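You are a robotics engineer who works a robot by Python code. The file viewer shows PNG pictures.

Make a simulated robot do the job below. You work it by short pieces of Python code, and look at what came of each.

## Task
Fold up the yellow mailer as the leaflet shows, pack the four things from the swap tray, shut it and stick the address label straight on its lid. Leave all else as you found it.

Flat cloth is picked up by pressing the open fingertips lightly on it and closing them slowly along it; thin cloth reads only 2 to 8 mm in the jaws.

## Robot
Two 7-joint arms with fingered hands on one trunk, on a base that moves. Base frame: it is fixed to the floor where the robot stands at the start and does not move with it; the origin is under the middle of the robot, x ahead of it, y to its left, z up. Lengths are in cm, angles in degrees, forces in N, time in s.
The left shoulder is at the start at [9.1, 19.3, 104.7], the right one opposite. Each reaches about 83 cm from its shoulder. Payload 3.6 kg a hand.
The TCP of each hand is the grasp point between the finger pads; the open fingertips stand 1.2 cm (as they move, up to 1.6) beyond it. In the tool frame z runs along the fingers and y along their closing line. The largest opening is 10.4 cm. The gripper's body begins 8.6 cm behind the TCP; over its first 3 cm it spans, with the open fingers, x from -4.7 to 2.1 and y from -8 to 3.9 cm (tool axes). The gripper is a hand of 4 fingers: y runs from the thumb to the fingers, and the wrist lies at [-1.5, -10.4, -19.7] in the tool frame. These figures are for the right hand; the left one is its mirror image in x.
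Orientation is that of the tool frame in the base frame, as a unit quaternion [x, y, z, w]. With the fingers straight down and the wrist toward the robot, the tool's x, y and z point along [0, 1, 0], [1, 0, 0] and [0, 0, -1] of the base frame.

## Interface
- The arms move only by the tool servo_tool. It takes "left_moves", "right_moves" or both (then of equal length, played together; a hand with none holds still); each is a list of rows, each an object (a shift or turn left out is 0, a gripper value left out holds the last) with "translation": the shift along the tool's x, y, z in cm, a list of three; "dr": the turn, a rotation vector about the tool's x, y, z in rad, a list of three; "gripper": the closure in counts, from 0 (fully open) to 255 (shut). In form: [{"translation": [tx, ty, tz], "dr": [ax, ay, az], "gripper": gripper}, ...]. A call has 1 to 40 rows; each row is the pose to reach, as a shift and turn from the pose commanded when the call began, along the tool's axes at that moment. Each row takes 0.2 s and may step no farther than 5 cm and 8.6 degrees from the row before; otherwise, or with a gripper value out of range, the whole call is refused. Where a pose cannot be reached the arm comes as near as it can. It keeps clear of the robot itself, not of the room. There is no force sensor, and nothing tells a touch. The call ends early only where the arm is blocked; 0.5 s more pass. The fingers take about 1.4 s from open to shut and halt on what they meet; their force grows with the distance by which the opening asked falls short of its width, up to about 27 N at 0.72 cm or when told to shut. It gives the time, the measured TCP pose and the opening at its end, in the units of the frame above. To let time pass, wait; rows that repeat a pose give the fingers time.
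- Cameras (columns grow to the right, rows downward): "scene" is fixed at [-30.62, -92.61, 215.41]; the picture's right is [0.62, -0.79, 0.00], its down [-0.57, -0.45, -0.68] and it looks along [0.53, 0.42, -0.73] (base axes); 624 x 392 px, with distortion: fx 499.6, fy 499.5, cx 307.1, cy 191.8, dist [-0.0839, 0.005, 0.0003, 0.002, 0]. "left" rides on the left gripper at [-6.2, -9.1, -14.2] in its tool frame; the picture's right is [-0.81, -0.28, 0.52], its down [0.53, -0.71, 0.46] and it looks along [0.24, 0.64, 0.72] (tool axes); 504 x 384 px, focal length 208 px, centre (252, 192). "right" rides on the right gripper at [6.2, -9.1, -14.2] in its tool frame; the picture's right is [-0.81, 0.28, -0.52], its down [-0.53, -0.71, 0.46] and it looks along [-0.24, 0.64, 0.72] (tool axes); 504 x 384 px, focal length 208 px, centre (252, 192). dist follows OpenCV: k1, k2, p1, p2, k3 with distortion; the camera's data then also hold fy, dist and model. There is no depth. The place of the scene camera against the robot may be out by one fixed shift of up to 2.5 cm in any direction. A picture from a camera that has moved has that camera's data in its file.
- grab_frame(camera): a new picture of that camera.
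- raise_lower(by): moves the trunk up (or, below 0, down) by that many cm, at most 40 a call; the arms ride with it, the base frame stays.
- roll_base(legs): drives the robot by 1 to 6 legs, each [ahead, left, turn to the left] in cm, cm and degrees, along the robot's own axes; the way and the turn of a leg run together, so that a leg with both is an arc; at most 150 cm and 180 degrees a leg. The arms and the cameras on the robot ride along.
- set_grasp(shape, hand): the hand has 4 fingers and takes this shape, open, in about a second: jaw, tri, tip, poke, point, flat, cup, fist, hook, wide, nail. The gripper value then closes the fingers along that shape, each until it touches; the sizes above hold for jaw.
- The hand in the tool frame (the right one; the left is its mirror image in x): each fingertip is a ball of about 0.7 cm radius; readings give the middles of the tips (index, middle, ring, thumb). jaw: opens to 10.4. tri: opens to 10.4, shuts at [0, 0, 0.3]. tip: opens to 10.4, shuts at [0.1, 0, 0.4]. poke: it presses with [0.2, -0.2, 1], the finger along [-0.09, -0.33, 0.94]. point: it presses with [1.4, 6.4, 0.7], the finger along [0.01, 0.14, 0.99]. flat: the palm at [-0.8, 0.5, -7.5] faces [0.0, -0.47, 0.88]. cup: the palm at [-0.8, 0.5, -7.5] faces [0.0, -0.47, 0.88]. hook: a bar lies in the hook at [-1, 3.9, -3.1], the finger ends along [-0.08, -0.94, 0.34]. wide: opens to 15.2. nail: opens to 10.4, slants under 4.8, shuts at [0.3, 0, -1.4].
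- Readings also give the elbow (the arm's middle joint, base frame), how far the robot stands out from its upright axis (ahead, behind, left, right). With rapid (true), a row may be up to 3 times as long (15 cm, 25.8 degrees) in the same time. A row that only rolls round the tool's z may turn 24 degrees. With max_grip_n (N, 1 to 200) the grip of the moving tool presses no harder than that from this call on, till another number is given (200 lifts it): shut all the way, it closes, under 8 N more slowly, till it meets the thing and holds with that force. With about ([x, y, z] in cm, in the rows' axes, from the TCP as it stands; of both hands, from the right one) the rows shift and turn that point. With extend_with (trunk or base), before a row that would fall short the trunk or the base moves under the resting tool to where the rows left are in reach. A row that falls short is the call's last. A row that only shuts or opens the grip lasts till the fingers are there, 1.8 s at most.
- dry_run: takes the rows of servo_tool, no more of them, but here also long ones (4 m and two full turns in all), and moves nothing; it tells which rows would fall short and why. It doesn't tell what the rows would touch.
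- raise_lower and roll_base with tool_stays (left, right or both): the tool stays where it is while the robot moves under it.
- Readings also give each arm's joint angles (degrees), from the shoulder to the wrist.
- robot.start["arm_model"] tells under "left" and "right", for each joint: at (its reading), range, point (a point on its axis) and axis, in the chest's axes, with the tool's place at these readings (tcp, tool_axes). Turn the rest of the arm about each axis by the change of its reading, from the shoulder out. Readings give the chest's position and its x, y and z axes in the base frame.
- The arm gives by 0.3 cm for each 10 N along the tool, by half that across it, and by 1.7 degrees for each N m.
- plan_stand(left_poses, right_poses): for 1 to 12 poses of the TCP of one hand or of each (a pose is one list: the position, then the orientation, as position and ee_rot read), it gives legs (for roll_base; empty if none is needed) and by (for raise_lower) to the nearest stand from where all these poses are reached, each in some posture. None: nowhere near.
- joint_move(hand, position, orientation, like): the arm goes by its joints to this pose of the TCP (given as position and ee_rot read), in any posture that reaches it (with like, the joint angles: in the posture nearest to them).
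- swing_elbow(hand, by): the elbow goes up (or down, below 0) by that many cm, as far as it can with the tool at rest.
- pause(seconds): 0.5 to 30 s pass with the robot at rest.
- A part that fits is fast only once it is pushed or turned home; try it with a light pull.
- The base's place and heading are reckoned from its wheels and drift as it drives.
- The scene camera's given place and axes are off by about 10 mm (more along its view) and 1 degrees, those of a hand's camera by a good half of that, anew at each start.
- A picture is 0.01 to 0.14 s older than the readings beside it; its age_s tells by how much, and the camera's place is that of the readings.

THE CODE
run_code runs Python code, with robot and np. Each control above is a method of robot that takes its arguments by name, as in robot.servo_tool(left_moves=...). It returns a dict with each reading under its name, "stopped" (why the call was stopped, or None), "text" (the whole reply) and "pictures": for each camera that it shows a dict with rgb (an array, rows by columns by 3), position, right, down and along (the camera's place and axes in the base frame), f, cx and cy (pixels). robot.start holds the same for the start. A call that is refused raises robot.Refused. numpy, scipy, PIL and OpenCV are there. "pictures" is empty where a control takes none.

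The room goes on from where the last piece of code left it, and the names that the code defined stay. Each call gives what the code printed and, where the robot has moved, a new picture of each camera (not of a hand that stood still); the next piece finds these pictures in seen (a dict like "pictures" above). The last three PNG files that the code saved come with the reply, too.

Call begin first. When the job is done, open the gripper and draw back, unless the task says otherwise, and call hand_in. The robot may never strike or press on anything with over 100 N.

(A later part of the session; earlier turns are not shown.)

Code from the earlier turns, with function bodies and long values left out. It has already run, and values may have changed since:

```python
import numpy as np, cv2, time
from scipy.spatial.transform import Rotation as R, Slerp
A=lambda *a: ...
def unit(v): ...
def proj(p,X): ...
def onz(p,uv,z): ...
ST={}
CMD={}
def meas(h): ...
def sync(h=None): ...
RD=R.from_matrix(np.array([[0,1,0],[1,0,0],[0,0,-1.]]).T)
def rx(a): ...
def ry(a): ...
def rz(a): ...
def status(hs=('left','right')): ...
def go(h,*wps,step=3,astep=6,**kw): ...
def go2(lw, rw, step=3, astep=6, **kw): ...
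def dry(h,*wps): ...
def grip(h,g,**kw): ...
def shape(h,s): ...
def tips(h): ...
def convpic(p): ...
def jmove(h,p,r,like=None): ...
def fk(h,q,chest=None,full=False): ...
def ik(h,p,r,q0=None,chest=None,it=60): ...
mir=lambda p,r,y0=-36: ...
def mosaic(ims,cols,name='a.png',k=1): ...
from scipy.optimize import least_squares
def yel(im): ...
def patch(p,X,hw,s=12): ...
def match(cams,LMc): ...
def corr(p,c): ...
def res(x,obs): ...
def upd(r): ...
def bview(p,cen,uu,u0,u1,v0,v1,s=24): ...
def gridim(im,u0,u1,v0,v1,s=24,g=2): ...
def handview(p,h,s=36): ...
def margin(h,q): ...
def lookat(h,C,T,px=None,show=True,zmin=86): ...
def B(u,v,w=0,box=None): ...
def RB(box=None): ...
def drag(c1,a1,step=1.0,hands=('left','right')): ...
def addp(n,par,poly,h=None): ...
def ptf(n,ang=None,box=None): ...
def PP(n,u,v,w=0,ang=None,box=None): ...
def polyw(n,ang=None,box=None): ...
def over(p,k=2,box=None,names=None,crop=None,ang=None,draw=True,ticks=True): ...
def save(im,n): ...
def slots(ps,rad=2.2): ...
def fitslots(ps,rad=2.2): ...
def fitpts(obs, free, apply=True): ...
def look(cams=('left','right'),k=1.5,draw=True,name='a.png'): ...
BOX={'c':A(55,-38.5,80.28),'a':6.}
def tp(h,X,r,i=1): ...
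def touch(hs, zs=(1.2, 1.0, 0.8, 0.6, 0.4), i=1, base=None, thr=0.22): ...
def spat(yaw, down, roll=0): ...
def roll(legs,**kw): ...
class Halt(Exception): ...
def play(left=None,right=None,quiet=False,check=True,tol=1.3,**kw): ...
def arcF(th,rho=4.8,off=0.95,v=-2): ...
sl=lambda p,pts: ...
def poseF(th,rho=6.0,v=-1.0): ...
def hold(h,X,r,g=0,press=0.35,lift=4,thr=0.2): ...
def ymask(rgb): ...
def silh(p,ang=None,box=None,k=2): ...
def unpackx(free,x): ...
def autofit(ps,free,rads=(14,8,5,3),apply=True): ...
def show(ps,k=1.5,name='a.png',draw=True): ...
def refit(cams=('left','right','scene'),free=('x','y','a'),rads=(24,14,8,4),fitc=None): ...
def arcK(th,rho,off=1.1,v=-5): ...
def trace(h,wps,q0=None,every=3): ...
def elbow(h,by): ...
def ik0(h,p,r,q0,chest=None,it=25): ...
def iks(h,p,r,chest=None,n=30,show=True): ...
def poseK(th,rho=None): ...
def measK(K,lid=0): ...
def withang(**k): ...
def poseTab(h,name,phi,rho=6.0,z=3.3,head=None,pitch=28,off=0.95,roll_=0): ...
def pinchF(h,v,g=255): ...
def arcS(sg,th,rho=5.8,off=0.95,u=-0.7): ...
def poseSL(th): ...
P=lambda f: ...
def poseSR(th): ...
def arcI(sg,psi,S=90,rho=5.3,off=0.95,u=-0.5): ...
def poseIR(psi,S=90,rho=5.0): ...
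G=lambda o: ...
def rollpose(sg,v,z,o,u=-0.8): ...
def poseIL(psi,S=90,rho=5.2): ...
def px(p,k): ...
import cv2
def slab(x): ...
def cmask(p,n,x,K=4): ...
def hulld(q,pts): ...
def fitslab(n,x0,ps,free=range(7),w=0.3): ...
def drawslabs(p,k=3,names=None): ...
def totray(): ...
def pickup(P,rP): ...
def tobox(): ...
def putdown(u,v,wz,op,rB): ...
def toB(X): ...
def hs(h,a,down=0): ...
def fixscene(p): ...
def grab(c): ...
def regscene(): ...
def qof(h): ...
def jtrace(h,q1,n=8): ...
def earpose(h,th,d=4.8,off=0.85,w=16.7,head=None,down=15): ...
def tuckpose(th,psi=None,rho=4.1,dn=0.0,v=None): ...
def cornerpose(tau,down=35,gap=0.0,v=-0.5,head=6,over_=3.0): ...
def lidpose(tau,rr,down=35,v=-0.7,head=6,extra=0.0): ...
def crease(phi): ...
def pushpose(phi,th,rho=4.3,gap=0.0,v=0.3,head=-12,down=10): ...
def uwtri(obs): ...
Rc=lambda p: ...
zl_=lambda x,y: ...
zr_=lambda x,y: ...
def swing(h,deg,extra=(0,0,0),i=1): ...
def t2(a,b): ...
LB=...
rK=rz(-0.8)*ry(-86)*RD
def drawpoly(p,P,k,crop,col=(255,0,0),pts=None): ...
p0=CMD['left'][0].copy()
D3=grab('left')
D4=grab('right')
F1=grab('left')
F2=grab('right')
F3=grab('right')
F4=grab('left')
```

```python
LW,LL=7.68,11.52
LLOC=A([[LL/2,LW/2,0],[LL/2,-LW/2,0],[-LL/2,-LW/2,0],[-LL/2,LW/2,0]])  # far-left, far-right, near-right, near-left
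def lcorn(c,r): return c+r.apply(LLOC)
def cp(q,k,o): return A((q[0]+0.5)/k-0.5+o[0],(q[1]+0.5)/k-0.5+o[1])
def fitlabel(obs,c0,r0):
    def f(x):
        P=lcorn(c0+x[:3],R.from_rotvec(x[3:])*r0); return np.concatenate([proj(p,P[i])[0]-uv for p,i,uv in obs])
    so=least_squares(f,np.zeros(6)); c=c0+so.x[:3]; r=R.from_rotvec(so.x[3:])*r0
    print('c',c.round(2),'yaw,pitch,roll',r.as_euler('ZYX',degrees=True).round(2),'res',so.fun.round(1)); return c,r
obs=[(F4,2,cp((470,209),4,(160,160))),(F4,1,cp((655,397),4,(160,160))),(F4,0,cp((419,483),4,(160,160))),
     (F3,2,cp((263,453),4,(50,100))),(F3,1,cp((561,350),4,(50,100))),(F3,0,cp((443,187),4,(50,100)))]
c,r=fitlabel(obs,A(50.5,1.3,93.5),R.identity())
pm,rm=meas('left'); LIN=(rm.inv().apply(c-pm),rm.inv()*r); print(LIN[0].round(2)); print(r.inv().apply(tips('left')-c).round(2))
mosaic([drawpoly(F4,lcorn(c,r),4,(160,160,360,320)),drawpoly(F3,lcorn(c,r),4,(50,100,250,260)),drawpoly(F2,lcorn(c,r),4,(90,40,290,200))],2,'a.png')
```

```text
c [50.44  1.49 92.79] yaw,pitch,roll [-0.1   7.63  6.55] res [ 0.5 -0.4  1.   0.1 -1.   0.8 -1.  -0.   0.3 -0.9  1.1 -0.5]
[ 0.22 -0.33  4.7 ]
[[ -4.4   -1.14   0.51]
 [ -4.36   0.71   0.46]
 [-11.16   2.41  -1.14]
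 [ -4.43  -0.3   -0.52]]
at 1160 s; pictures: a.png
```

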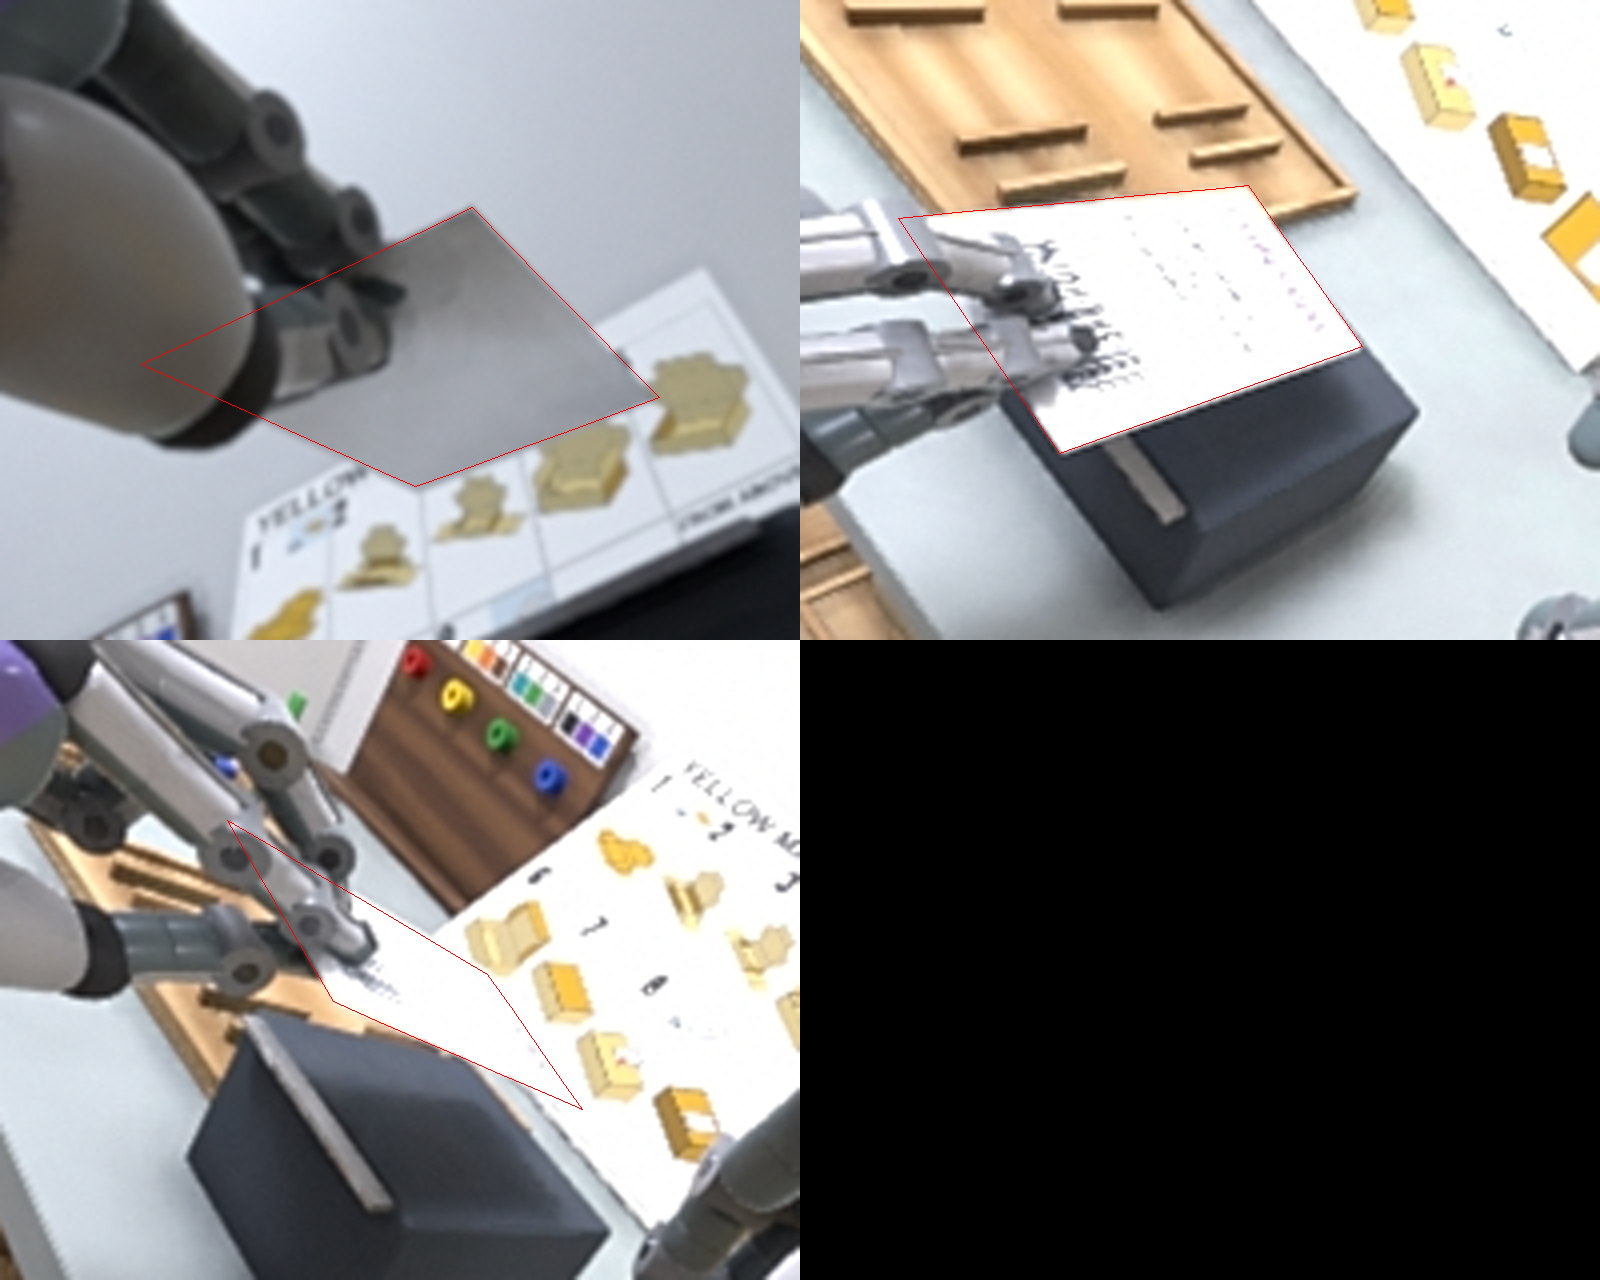

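```python
rK2=ry(-76)*RD
go2([((42,-4,97),rK2)],[((46,-26,102),rz(25)*ry(-10)*RD)],step=1.5,astep=4)
print(ST['robot x, y, heading'])
roll([[6,-33,0]]); status()
shape('right','poke'); upd(robot.pause(seconds=1)); sync('right'); print(ST['right_fingertips'])
G1=grab('right'); autofit([G1],['x','y','a'],rads=(24,14,8,4,3)); regscene(); ps=[grab('left'),G1,grab('scene')]; show(ps)
```

```text
left pos [41.8  -4.17 97.01] err [-0.2  -0.17  0.01] roterr [-0.13 -0.14 -0.01] w 0.03 q [23.4, -4.3, -1.5, 126.3, 13.0, -5.1, -17.1]
right pos [ 45.87 -26.03 102.11] err [-0.13 -0.03  0.11] roterr [-0.04  0.05  0.25] w 2.96 q [146.2, 40.9, -106.6, 107.4, 71.8, -50.5, 52.7]
t 1162.4 stopped None
[-15.18, -18.17, -6.9]
base [-13.42, -51.42, -7.0] None
left pos [ 48.07 -36.74  96.97] err [0. 0. 0.] roterr [0. 0. 0.] w 0.03 q [23.5, -4.3, -1.6, 126.2, 13.1, -5.0, -17.1]
right pos [ 51.92 -58.57 102.08] err [0. 0. 0.] roterr [0. 0. 0.] w 2.96 q [146.2, 40.8, -106.7, 107.3, 71.9, -50.6, 52.7]
t 1166.2 stopped None
[[0.4, -0.99, -0.11], [-0.96, -0.42, -4.64], [-2.53, -0.68, -5.47], [1.66, 0.85, -3.92]]
{'x': 56.98, 'y': -45.56, 'a': -1.52} n 175 med 0.77 {}
{'x': 56.67, 'y': -44.98, 'a': 0.74} n 84 med 0.38 {}
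scene shift [ 0.31 -0.58  0.  ] -2.26
at 1169 s; pictures: scene, right, left, a.png
```

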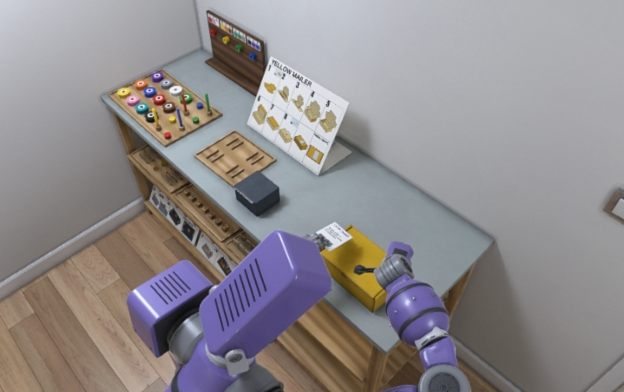

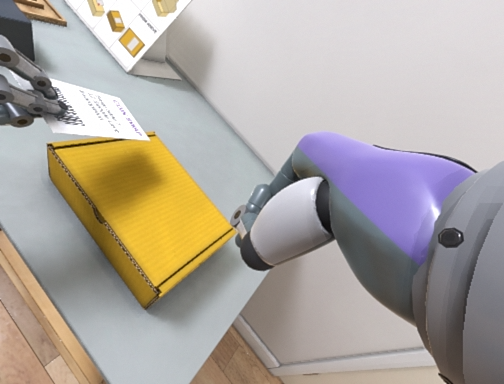

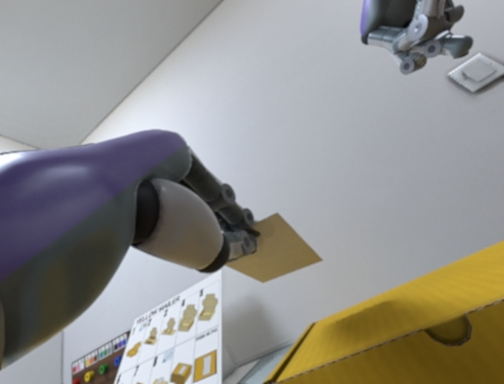

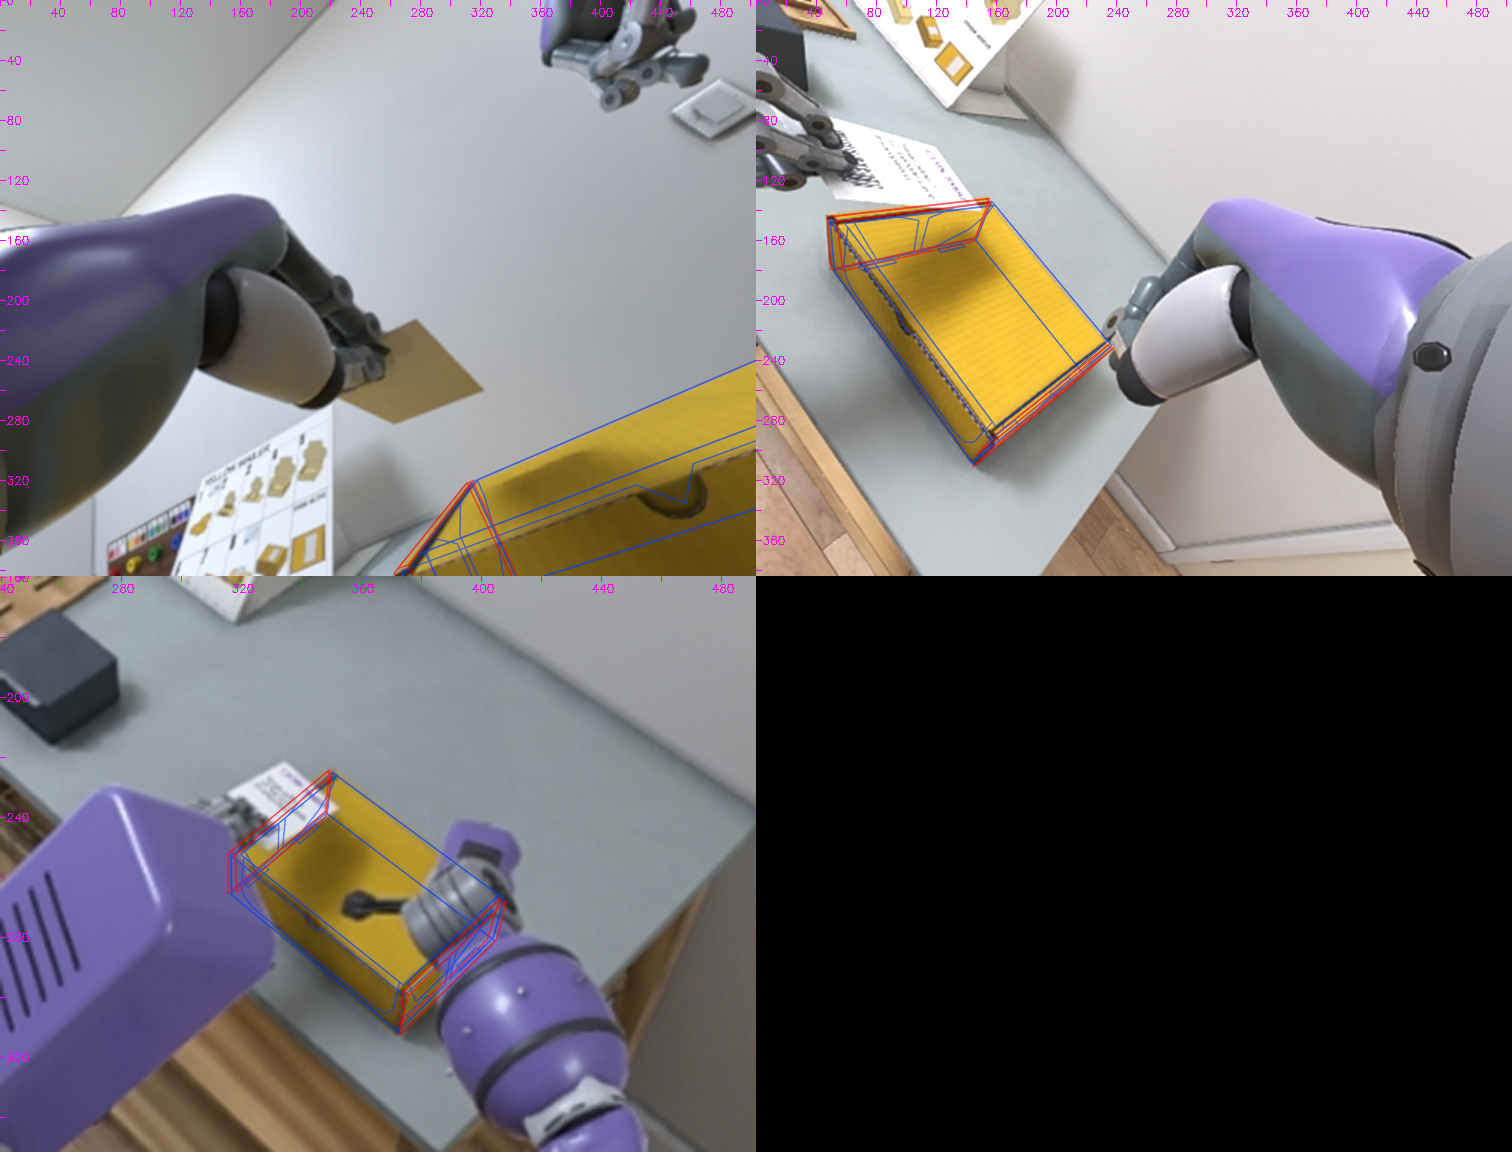

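```python
elbow('left',6); status(('left',))
def labelpose(slope,h=0.0,du=0.0,dv=0.0,da=0.0,roll_=0.0):
    # far edge at u=5.86, lid top there at w=7.32
    rl=RB()*rz(da)*ry(slope)*rx(roll_); cl=B(5.86+du,-2.07+dv,7.32+h)-rl.apply((LL/2,0,0))
    r=rl*LIN[1].inv(); return (cl-r.apply(LIN[0]),r)
p,r=labelpose(20,2.0); print(toB(p)); iks('left',*labelpose(20,0),n=14)
go('left',labelpose(20,5),labelpose(20,2.0),step=1.5,astep=3)
go('right',(B(2,-15,17),RB()*rz(35)*ry(-5)*RD),step=2,astep=4)
upd(robot.pause(seconds=0.5)); print(ST['right_fingertips'],ST['left_fingertips'])
G1=grab('right'); G2=grab('left')
def labelnow():
    pm,rm=meas('left'); return pm+rm.apply(LIN[0]),rm*LIN[1]
c,r=labelnow()
mosaic([drawpoly(G1,lcorn(c,r),4,(20,60,270,330)),drawpoly(G2,lcorn(c,r),4,(180,150,380,384))],2,'a.png')
```

```text
elbow [  5.71 -16.09  85.73] [36.0, 36.5, -32.0, 126.2, -73.3, -43.8, 91.7] None [-0.01  0.02  0.02]
left pos [ 48.06 -36.73  96.99] err [-0.01  0.02  0.02] roterr [ 0.09 -0.17  0.17] w 0.03 q [36.0, 36.5, -32.0, 126.2, -73.3, -43.8, 91.7]
t 1171.2 stopped None
[-3.97 -2.22 12.93]
  elbow [  6. -34.  81.] [  35.    0.  -26.  105. -100.  -27.   99.] margin 23
  elbow [  3. -43.  82.] [ 29. -17. -11. 105.  36.  10. -49.] margin 6
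  elbow [  3. -44.  82.] [ 29. -19.  -9. 105.  19.   9. -34.] margin 4
  elbow [ 10. -27.  82.] [ 45.  15. -42. 105. -85. -46.  98.] margin 38
  elbow [  2. -45.  83.] [ 29. -21.  -7. 105.   2.   8. -18.] margin 2
  elbow [ 13. -24.  84.] [ 51.  21. -51. 105. -80. -55.  99.] margin 39
  elbow [ 16. -22.  87.] [ 60.  26. -63. 105. -74. -65. 102.] margin 39
  elbow [ 20. -20.  90.] [ 72.  30. -77. 105. -67. -76. 106.] margin 39
left pos [ 52.85 -47.67  93.04] err [-0.09 -0.   -0.17] roterr [ 0.43 -0.24  0.08] w 0.03 q [46.2, 15.6, -42.2, 107.5, -80.8, -46.3, 92.8]
t 1173.6 stopped None
right pos [ 58.62 -60.46  97.26] err [ 0.04  0.14 -0.02] roterr [0.25 0.01 0.17] w 0.0 q [137.1, 35.1, -106.5, 84.1, 90.9, -43.4, 19.0]
t 1175.2 stopped None
[[0.4, -0.99, -0.11], [-0.96, -0.42, -4.64], [-2.53, -0.68, -5.47], [1.62, 0.76, -3.84]] [[-0.88, 0.38, 0.49], [0.91, 0.58, 0.43], [2.58, -0.43, -6.53], [0.02, -0.52, 0.17]]
at 1176 s; pictures: scene, right, left, a.png
```

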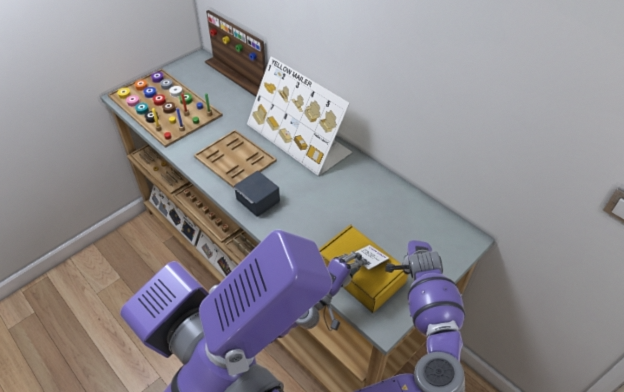

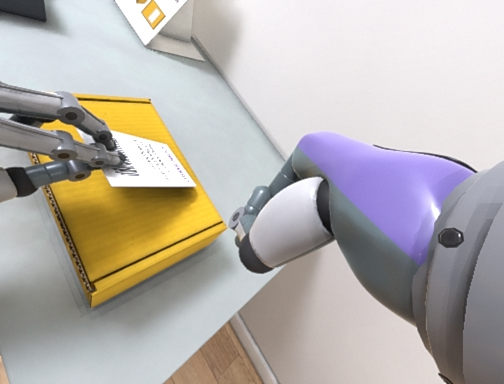

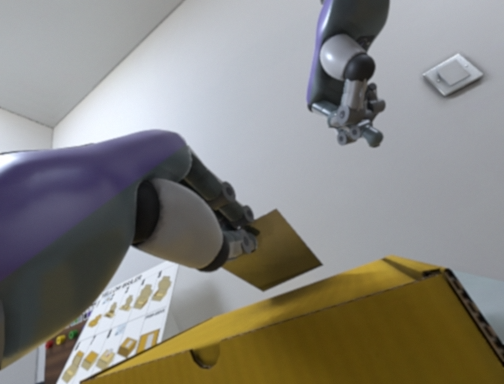

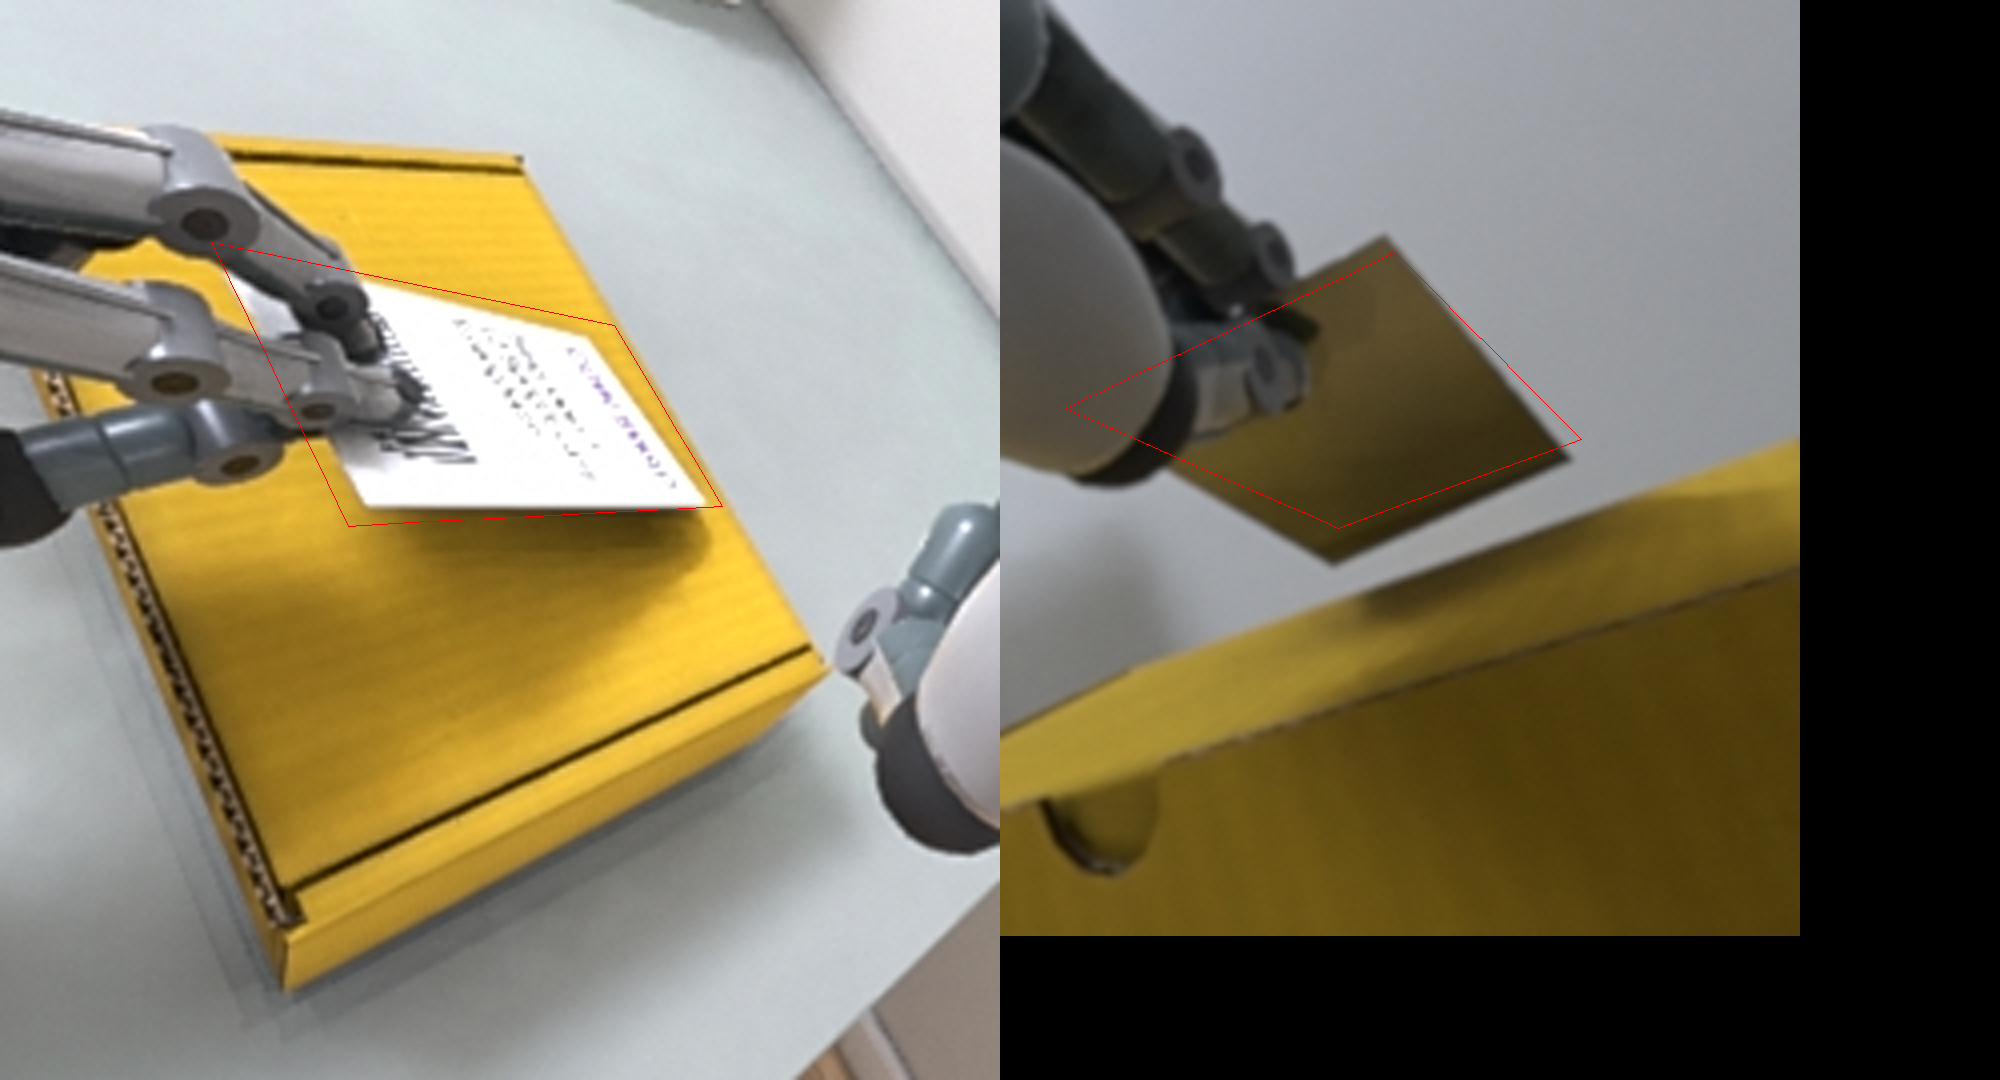

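```python
obs=[(G2,2,cp((385,234),4,(180,150))),(G2,1,cp((573,458),4,(180,150))),(G2,0,cp((334,566),4,(180,150))),
     (G1,2,cp((364,506),4,(20,60))),(G1,1,cp((706,507),4,(20,60))),(G1,0,cp((586,336),4,(20,60)))]
c,r=fitlabel(obs,*labelnow()); print(np.array([toB(x) for x in lcorn(c,r)]).round(2)); print((RB().inv()*r).as_euler('ZYX',degrees=True))
pm,rm=meas('left'); LIN=(rm.inv().apply(c-pm),rm.inv()*r)
for n,q,w in [('box FR',(288,935),7.45),('box BR',(828,670),7.45),('box BL',(521,156),7.45),('lid FR',(283,886),7.15),('lid BR',(808,644),7.33),('lid BL',(523,175),7.33),('gap R',(540,770),7.3),('gap L',(380,163),7.3),('front',(160,640),7.23),('front',(60,395),7.23)]:
    print(n,toB(onz(G1,cp(q,4,(20,60)),80.28+w)).round(2))
upd(robot.pause(seconds=3)); G2b=grab('left'); print(ST['left_fingertips'])
mosaic([drawpoly(G1,lcorn(c,r),4,(20,60,270,330)),drawpoly(G2b,lcorn(c,r),4,(180,150,380,384))],2,'a.png')
```

```text
c [ 57.15 -47.37  91.21] yaw,pitch,roll [ 0.23 24.63 -3.59] res [ 0.  -0.3  0.5  0.5 -0.7  0.2 -0.4  0.1  0.8 -0.6  0.5  0.2]
[[ 5.24  2.18  8.32]
 [ 5.67 -5.48  8.76]
 [-4.8  -5.8  13.56]
 [-5.23  1.86 13.12]]
[ 1.75 24.63 -3.59]
box FR [ -7.86 -11.87   7.45]
box BR [  7.26 -11.95   7.45]
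box BL [ 7.42 12.14  7.45]
lid FR [ -7.61 -10.82   7.15]
lid BR [  7.2  -10.82   7.33]
lid BL [ 7.12 11.21  7.33]
gap R [ -2.08 -10.9    7.3 ]
gap L [ 2.17 11.45  7.3 ]
front [-7.94 -4.44  7.23]
front [-7.94  2.71  7.23]
[[-0.88, 0.38, 0.49], [0.91, 0.58, 0.43], [2.58, -0.43, -6.53], [0.02, -0.52, 0.17]]
at 1179 s; pictures: scene, a.png
```

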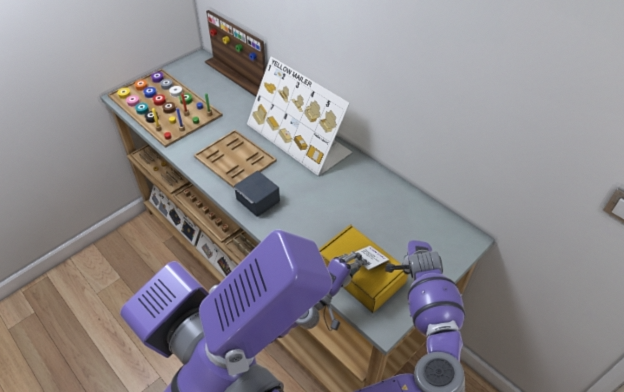

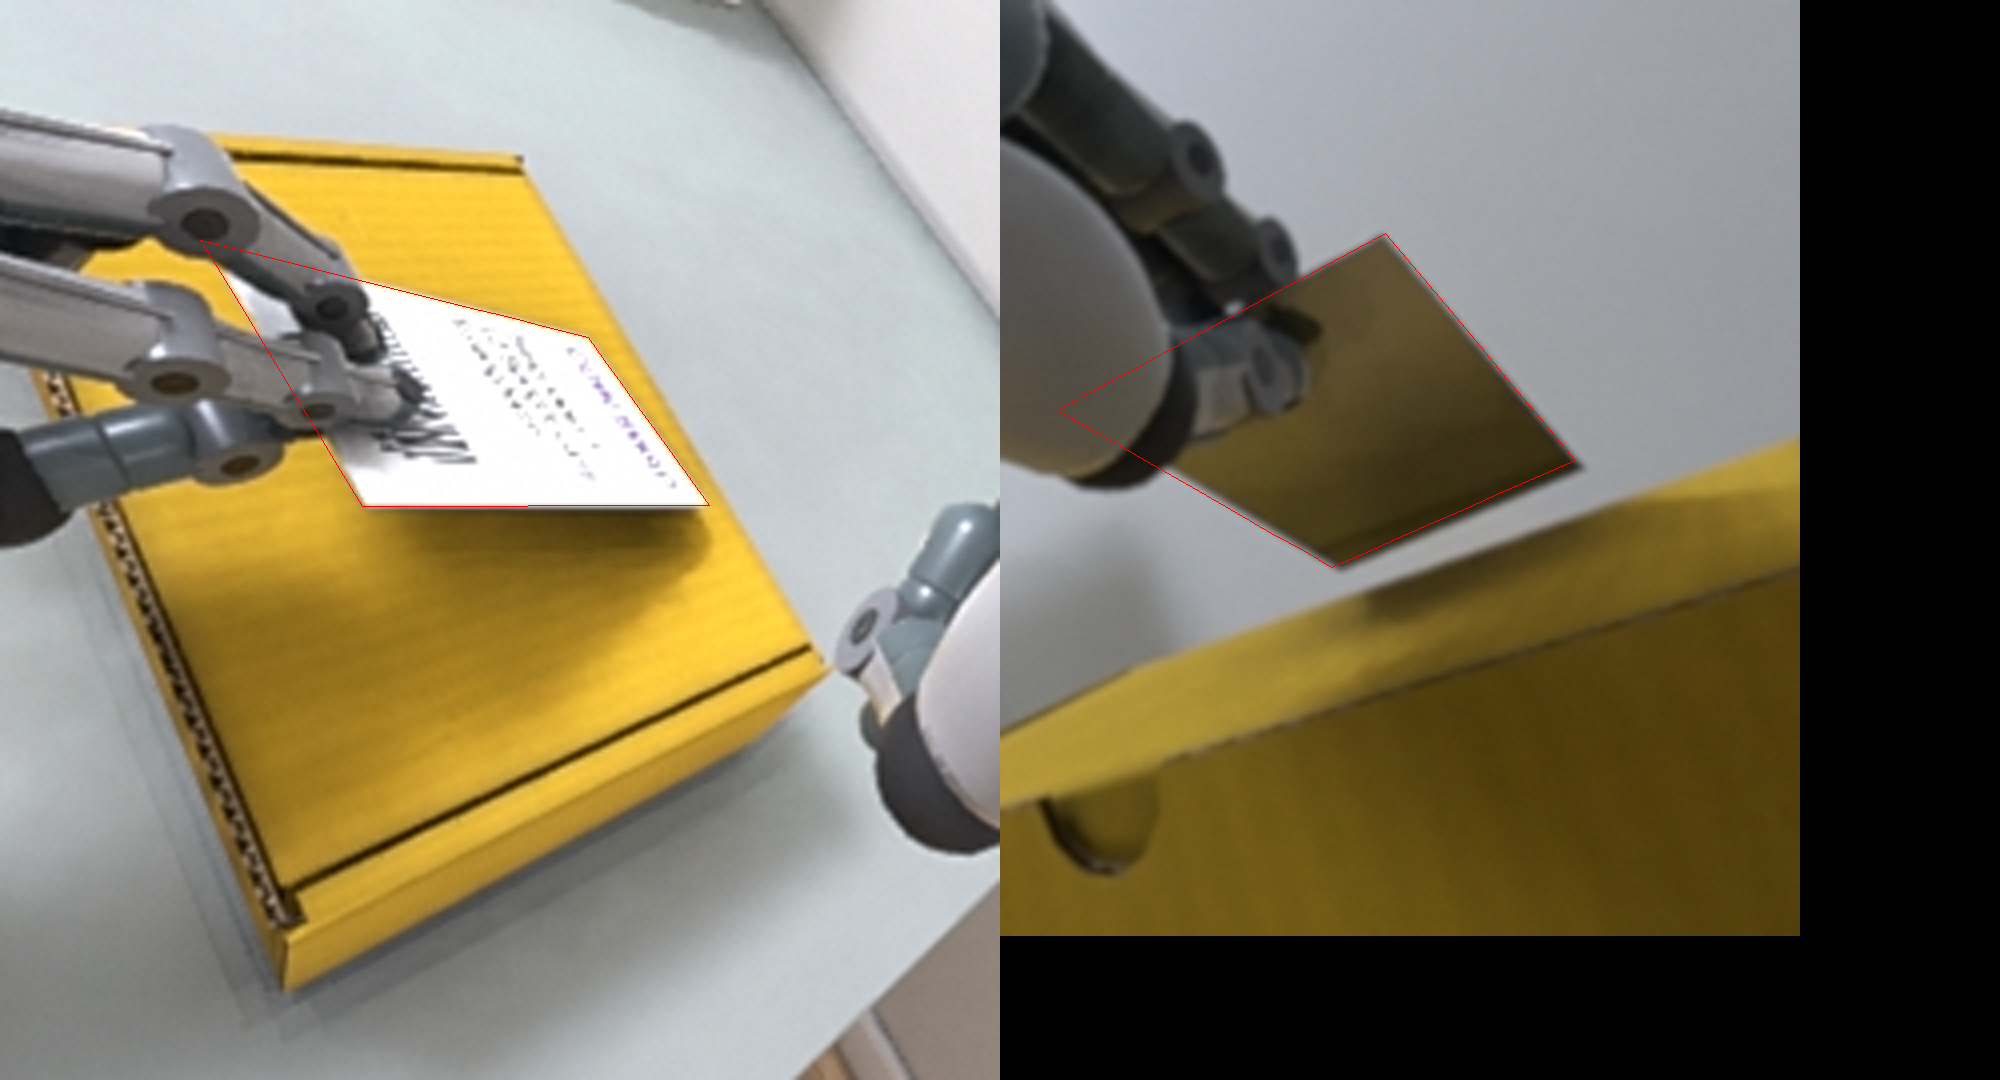

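```python
BOX['c']=B(-0.28,0.15,0); BOX['a']-=0.25
grip('right',0); upd(robot.pause(seconds=0.5)); print(ST['right_fingertips'])
def labelpose(slope,h=0.0,du=0.0,dv=0.0,da=0.0,roll_=0.0):
    rl=RB()*rz(da)*ry(slope)*rx(roll_); cl=B(5.76+du,-2.07+dv,7.32+h)-rl.apply((LL/2,0,0))
    r=rl*LIN[1].inv(); return (cl-r.apply(LIN[0]),r)
from scipy.ndimage import map_coordinates
def edgefit(pics,c0,r0,rads=(6,4,2.5)):
    x=np.zeros(6)
    for rad in rads:
        P=lcorn(c0+x[:3],R.from_rotvec(x[3:])*r0); O=[]
        for ip,(p,edges) in enumerate(pics):
            im=cv2.GaussianBlur(np.asarray(p['rgb'],np.float32),(0,0),0.6)
            for (i,j,t0,t1) in edges:
                for t in np.linspace(t0,t1,12):
                    s=proj(p,P[i]+(P[j]-P[i])*t)[0]; e=proj(p,P[i]+(P[j]-P[i])*(t+0.01))[0]; d=unit(e-s); n=A(-d[1],d[0])
                    ts=np.arange(-rad-1,rad+1.01,0.25); pr=map_coordinates(im[...,2],[s[1]+ts*n[1],s[0]+ts*n[0]],order=1)
                    g=np.abs(pr[:-8]-pr[8:]); k=g.argmax()
                    if g[k]<18 or k in (0,len(g)-1): continue
                    w=np.clip(g-0.6*g[k],0,None)*(np.abs(np.arange(len(g))-k)<8); tt=(ts[4:-4]*w).sum()/w.sum()
                    O.append((p,LLOC[i]+(LLOC[j]-LLOC[i])*t,s+tt*n,n))
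        f=lambda x:np.r_[[(proj(p,c0+x[:3]+(R.from_rotvec(x[3:])*r0).apply(l))[0]-s)@n for p,l,s,n in O],x[:3]*1.0,x[3:]*3]
        so=least_squares(f,x,loss='cauchy',f_scale=0.6); x=so.x
    c=c0+x[:3]; r=R.from_rotvec(x[3:])*r0
    print('n',len(O),'med',np.median(np.abs(so.fun)).round(2),'corners',np.array([toB(q) for q in lcorn(c,r)]).round(2).tolist(),'ypr',(RB().inv()*r).as_euler('ZYX',degrees=True).round(2))
    return c,r
ER_=[(0,1,0.05,0.95),(1,2,0.05,0.95),(0,3,0.05,0.5),(2,3,0.03,0.2)]; EL_=[(0,1,0.05,0.95),(1,2,0.05,0.95),(0,3,0.05,0.4),(2,3,0.03,0.2)]
def seelabel(eL=EL_,eR=ER_,rads=(6,4,2.5)):
    global LIN,G1,G2
    G1=grab('right'); G2=grab('left'); c,r=edgefit([(G1,eR),(G2,eL)],*labelnow(),rads=rads)
    pm,rm=meas('left'); LIN=(rm.inv().apply(c-pm),rm.inv()*r)
    mosaic([drawpoly(G1,lcorn(c,r),4,(40,80,270,300)),drawpoly(G2,lcorn(c,r),4,(180,150,380,370))],2,'a.png'); return c,r
seelabel()
go('left',labelpose(23,0.6),step=0.5,astep=2); seelabel()
```

```text
right pos [ 58.62 -60.48  97.27] err [ 0.04  0.12 -0.01] roterr [ 0.2  -0.09  0.07] w 0.0 q [137.2, 35.2, -106.5, 84.2, 90.8, -43.4, 19.1]
t 1179.0 stopped None
[[0.4, -0.99, -0.11], [-0.96, -0.42, -4.64], [-2.53, -0.68, -5.47], [1.62, 0.76, -3.84]]
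n 96 med 0.21 corners [[5.54, 1.83, 8.17], [5.73, -5.84, 8.4], [-4.59, -5.95, 13.51], [-4.79, 1.73, 13.28]] ypr [ 0.58 26.32 -1.95]
left pos [ 52.71 -47.71  92.13] err [-0.03 -0.1   0.01] roterr [ 0.2   0.22 -0.  ] w 0.03 q [46.6, 18.0, -44.5, 104.2, -88.6, -46.5, 101.5]
t 1180.4 stopped None
n 96 med 0.19 corners [[5.82, 1.6, 7.9], [5.79, -6.08, 7.88], [-4.81, -6.04, 12.38], [-4.78, 1.64, 12.4]] ypr [-0.17 23.01  0.18]
at 1180 s; pictures: scene, left, a.png
```

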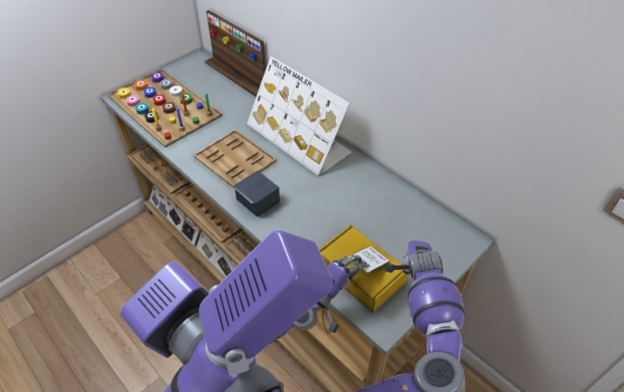

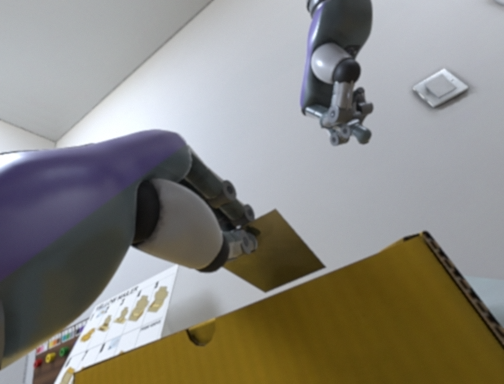

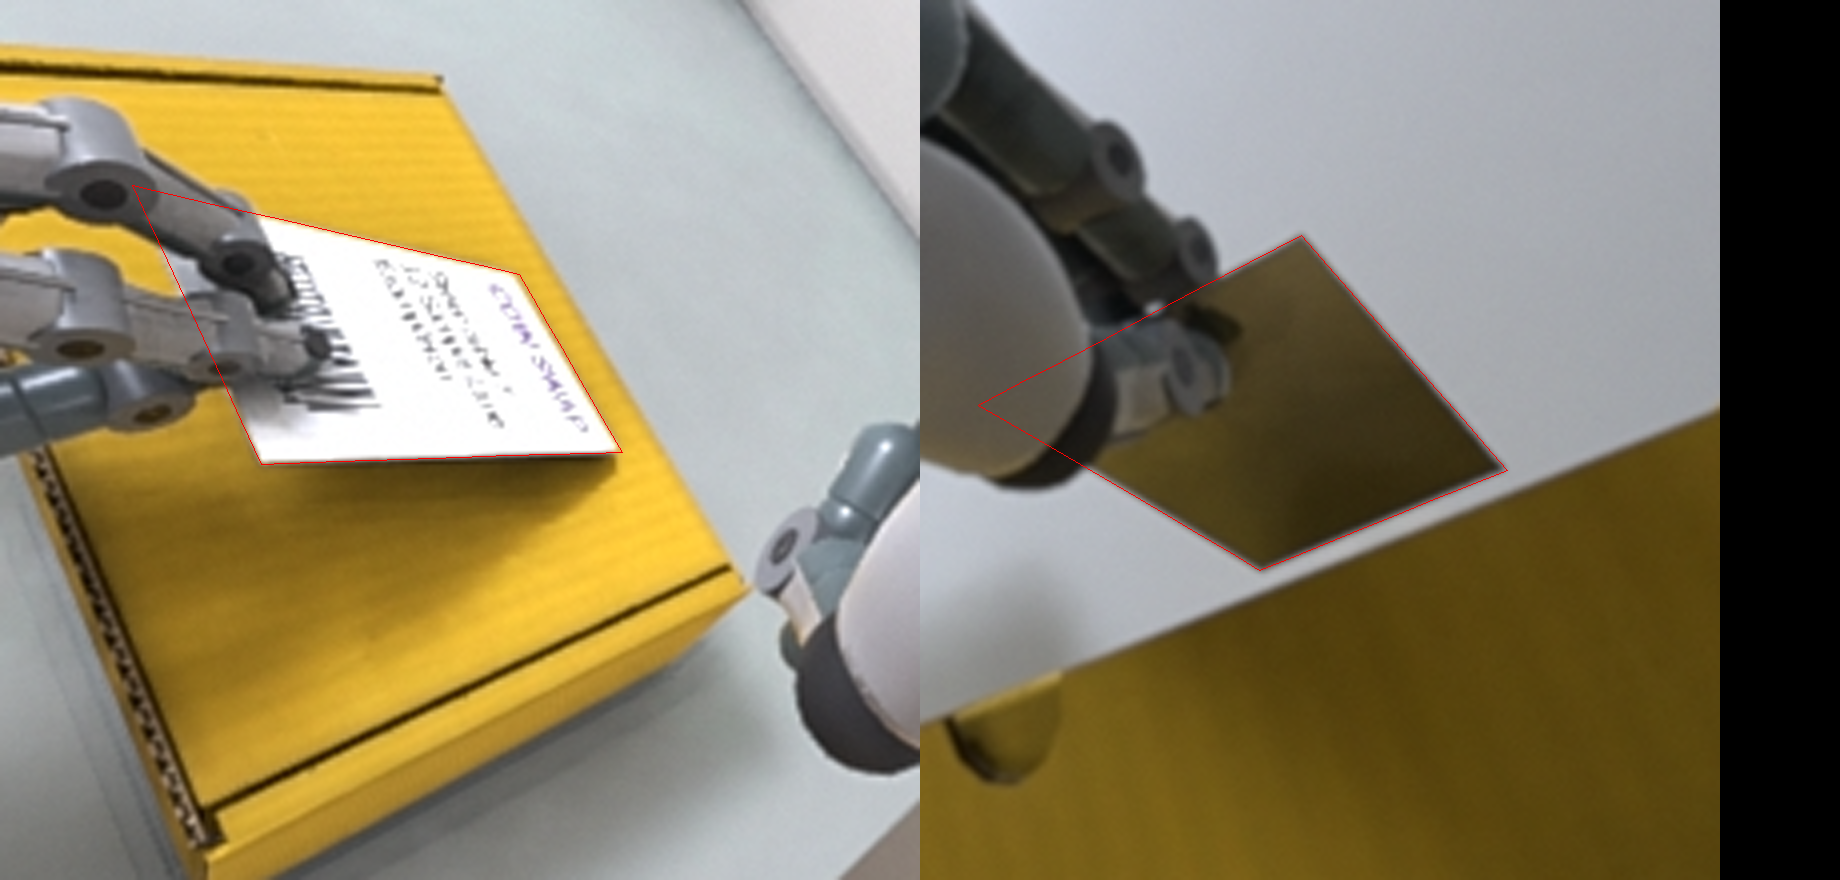

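```python
p,r=CMD['left']
go('left',(p+RB().apply((-0.05,0.17,-0.7)),r),step=0.2)
seelabel(eL=[(1,2,0.25,0.95),(0,3,0.2,0.45),(2,3,0.03,0.2)],rads=(4,2.5))
shape('right','jaw'); upd(robot.pause(seconds=0.5)); sync('right'); grip('right',255); upd(robot.pause(seconds=0.5)); print(ST['right_fingertips'])
c,r=seelabel(eL=[(1,2,0.25,0.95),(0,3,0.2,0.45),(2,3,0.03,0.2)],rads=(4,2.5))
rPin=RB()*rz(75)*RD
iks('right',*tp('right',B(5,-2.1,8.4),rPin,0),n=12)
```

```text
left pos [ 52.64 -47.42  91.34] err [-0.05  0.02 -0.08] roterr [ 0.2   0.22 -0.  ] w 0.03 q [46.0, 18.6, -44.7, 103.7, -89.9, -46.9, 103.3]
t 1181.5 stopped None
n 84 med 0.14 corners [[5.7, 1.97, 7.34], [5.56, -5.71, 7.2], [-5.09, -5.59, 11.58], [-4.95, 2.08, 11.72]] ypr [-0.63 22.37  1.16]
right pos [ 58.62 -60.48  97.27] err [0. 0. 0.] roterr [0. 0. 0.] w 1.4 q [137.2, 35.2, -106.5, 84.2, 90.8, -43.4, 19.1]
t 1188.5 stopped None
[[0.57, 3.09, 0.34], [-1.13, 0.39, 0.43], [-2.8, 0.39, 0.03], [0.02, -0.6, 0.26]]
n 84 med 0.15 corners [[5.61, 2.31, 7.5], [5.7, -5.37, 7.23], [-5.04, -5.64, 11.38], [-5.13, 2.03, 11.66]] ypr [ 1.47 21.15  2.18]
  elbow [ 31. -65. 106.] [105. -13.   9.  29.  21. -86. -64.] margin 10
  elbow [ 32. -67. 106.] [105.  -6. -16.  29.  46. -82. -58.] margin 17
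  elbow [ 32. -69. 106.] [107.  -3. -31.  29.  60. -79. -56.] margin 20
  elbow [ 32. -70. 107.] [110.   0. -50.  29.  78. -74. -54.] margin 23
  elbow [ 32. -71. 109.] [114.   3. -71.  29.  99. -69. -54.] margin 26
at 1190 s; pictures: scene, right, left, a.png
```

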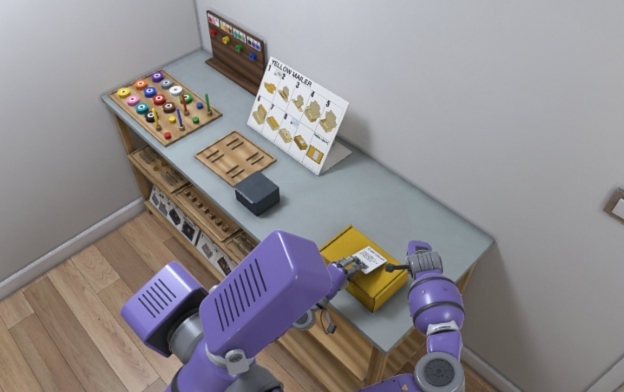

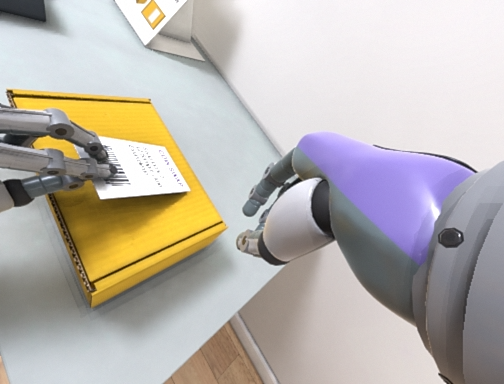

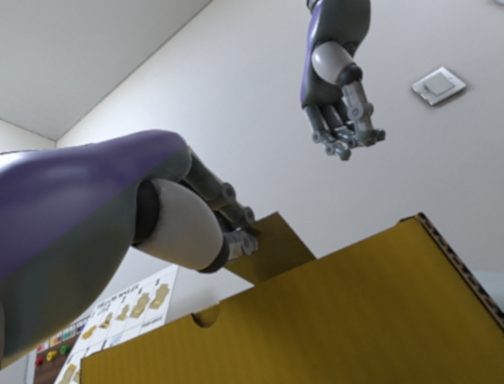

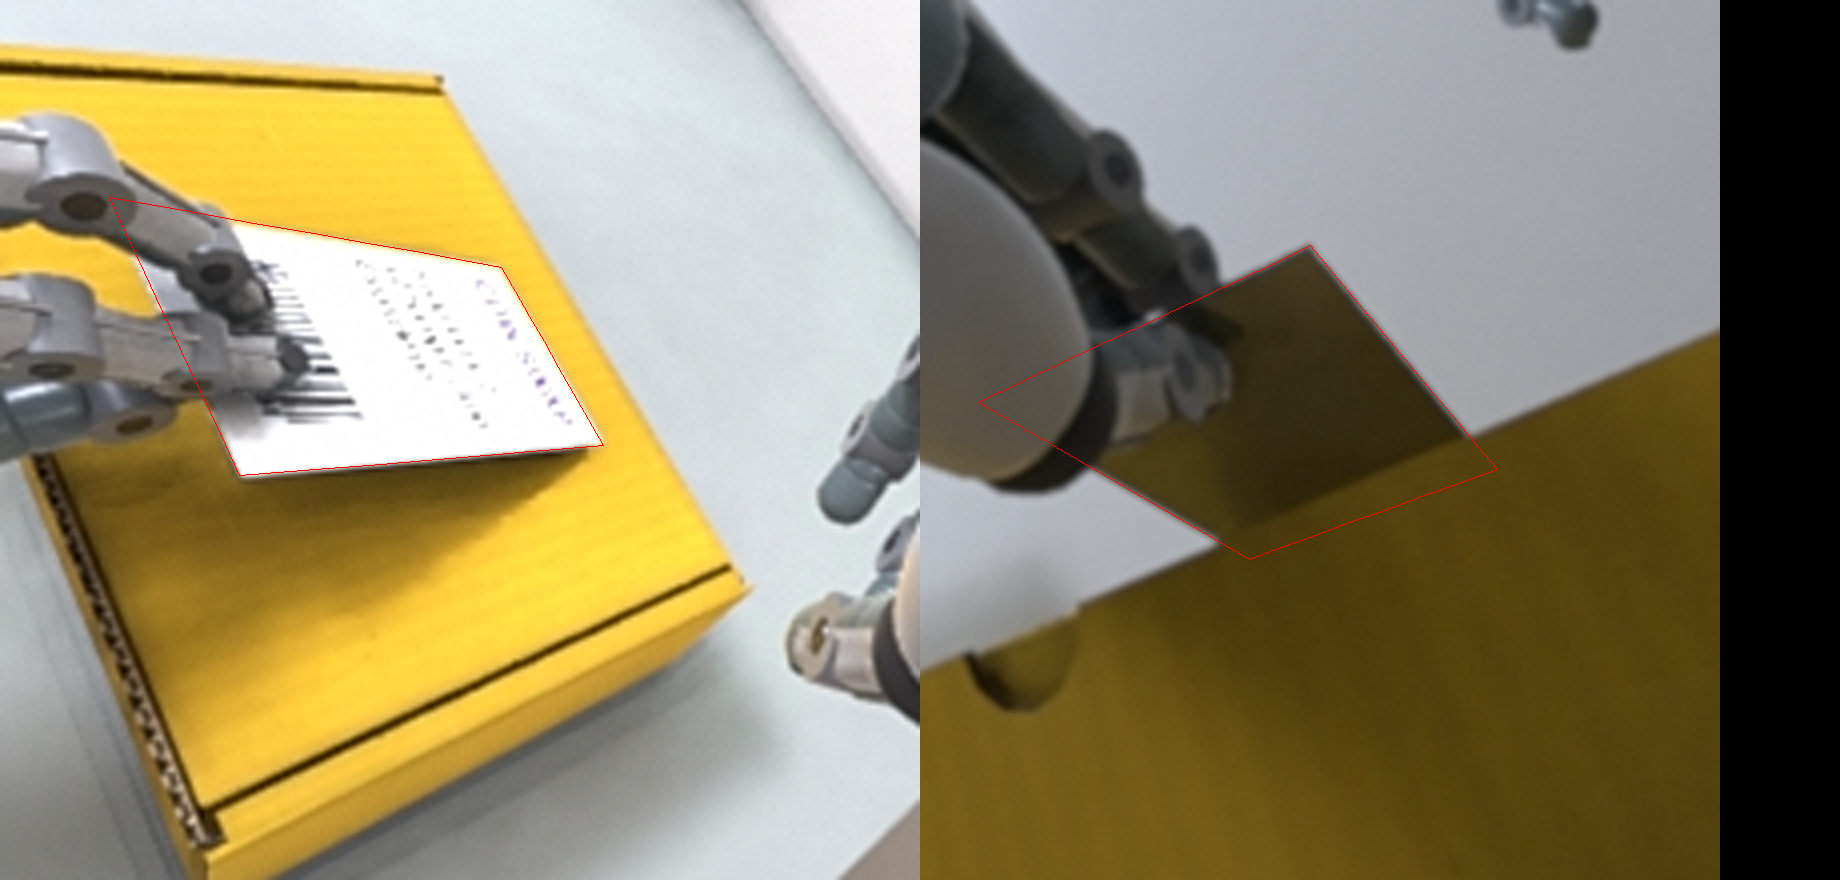

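```python
grip('right',G(5)); grip('right',212); upd(robot.pause(seconds=0.5)); print(ST['right_fingertips'])
rPin=RB()*rz(60)*ry(-6)*RD
go('right',tp('right',B(5.1,-9,13),rPin,3),tp('right',B(5.1,-2.1,9.6),rPin,3),step=2,astep=5)
print([toB(t).round(2).tolist() for t in tips('right')])
G1=grab('right'); G2=grab('left'); c,r=labelnow()
mosaic([drawpoly(G1,lcorn(c,r),3,(60,100,340,384)),drawpoly(G2,lcorn(c,r),3,(180,100,460,384))],2,'a.png')
```

```text
right pos [ 58.62 -60.48  97.27] err [0. 0. 0.] roterr [0. 0. 0.] w 4.92 q [137.2, 35.2, -106.5, 84.2, 90.8, -43.4, 19.1]
t 1191.3 stopped None
right pos [ 58.62 -60.48  97.27] err [0. 0. 0.] roterr [0. 0. 0.] w 1.75 q [137.2, 35.2, -106.5, 84.2, 90.8, -43.4, 19.1]
t 1192.6 stopped None
[[0.6, 1.45, 0.46], [-1.12, 1.58, 0.35], [-2.76, 1.72, 0.06], [-0.04, -1.7, 0.2]]
right pos [ 62.66 -46.41  90.31] err [ 0.08 -0.2   0.06] roterr [-0.2   0.34 -0.21] w 1.89 q [118.7, 6.2, -90.1, 42.1, 108.1, -48.8, -29.8]
t 1195.4 stopped None
[[6.22, 0.76, 9.72], [7.76, -0.0, 9.84], [9.24, -0.73, 10.14], [5.18, -2.29, 9.67]]
at 1195 s; pictures: scene, right, a.png
```

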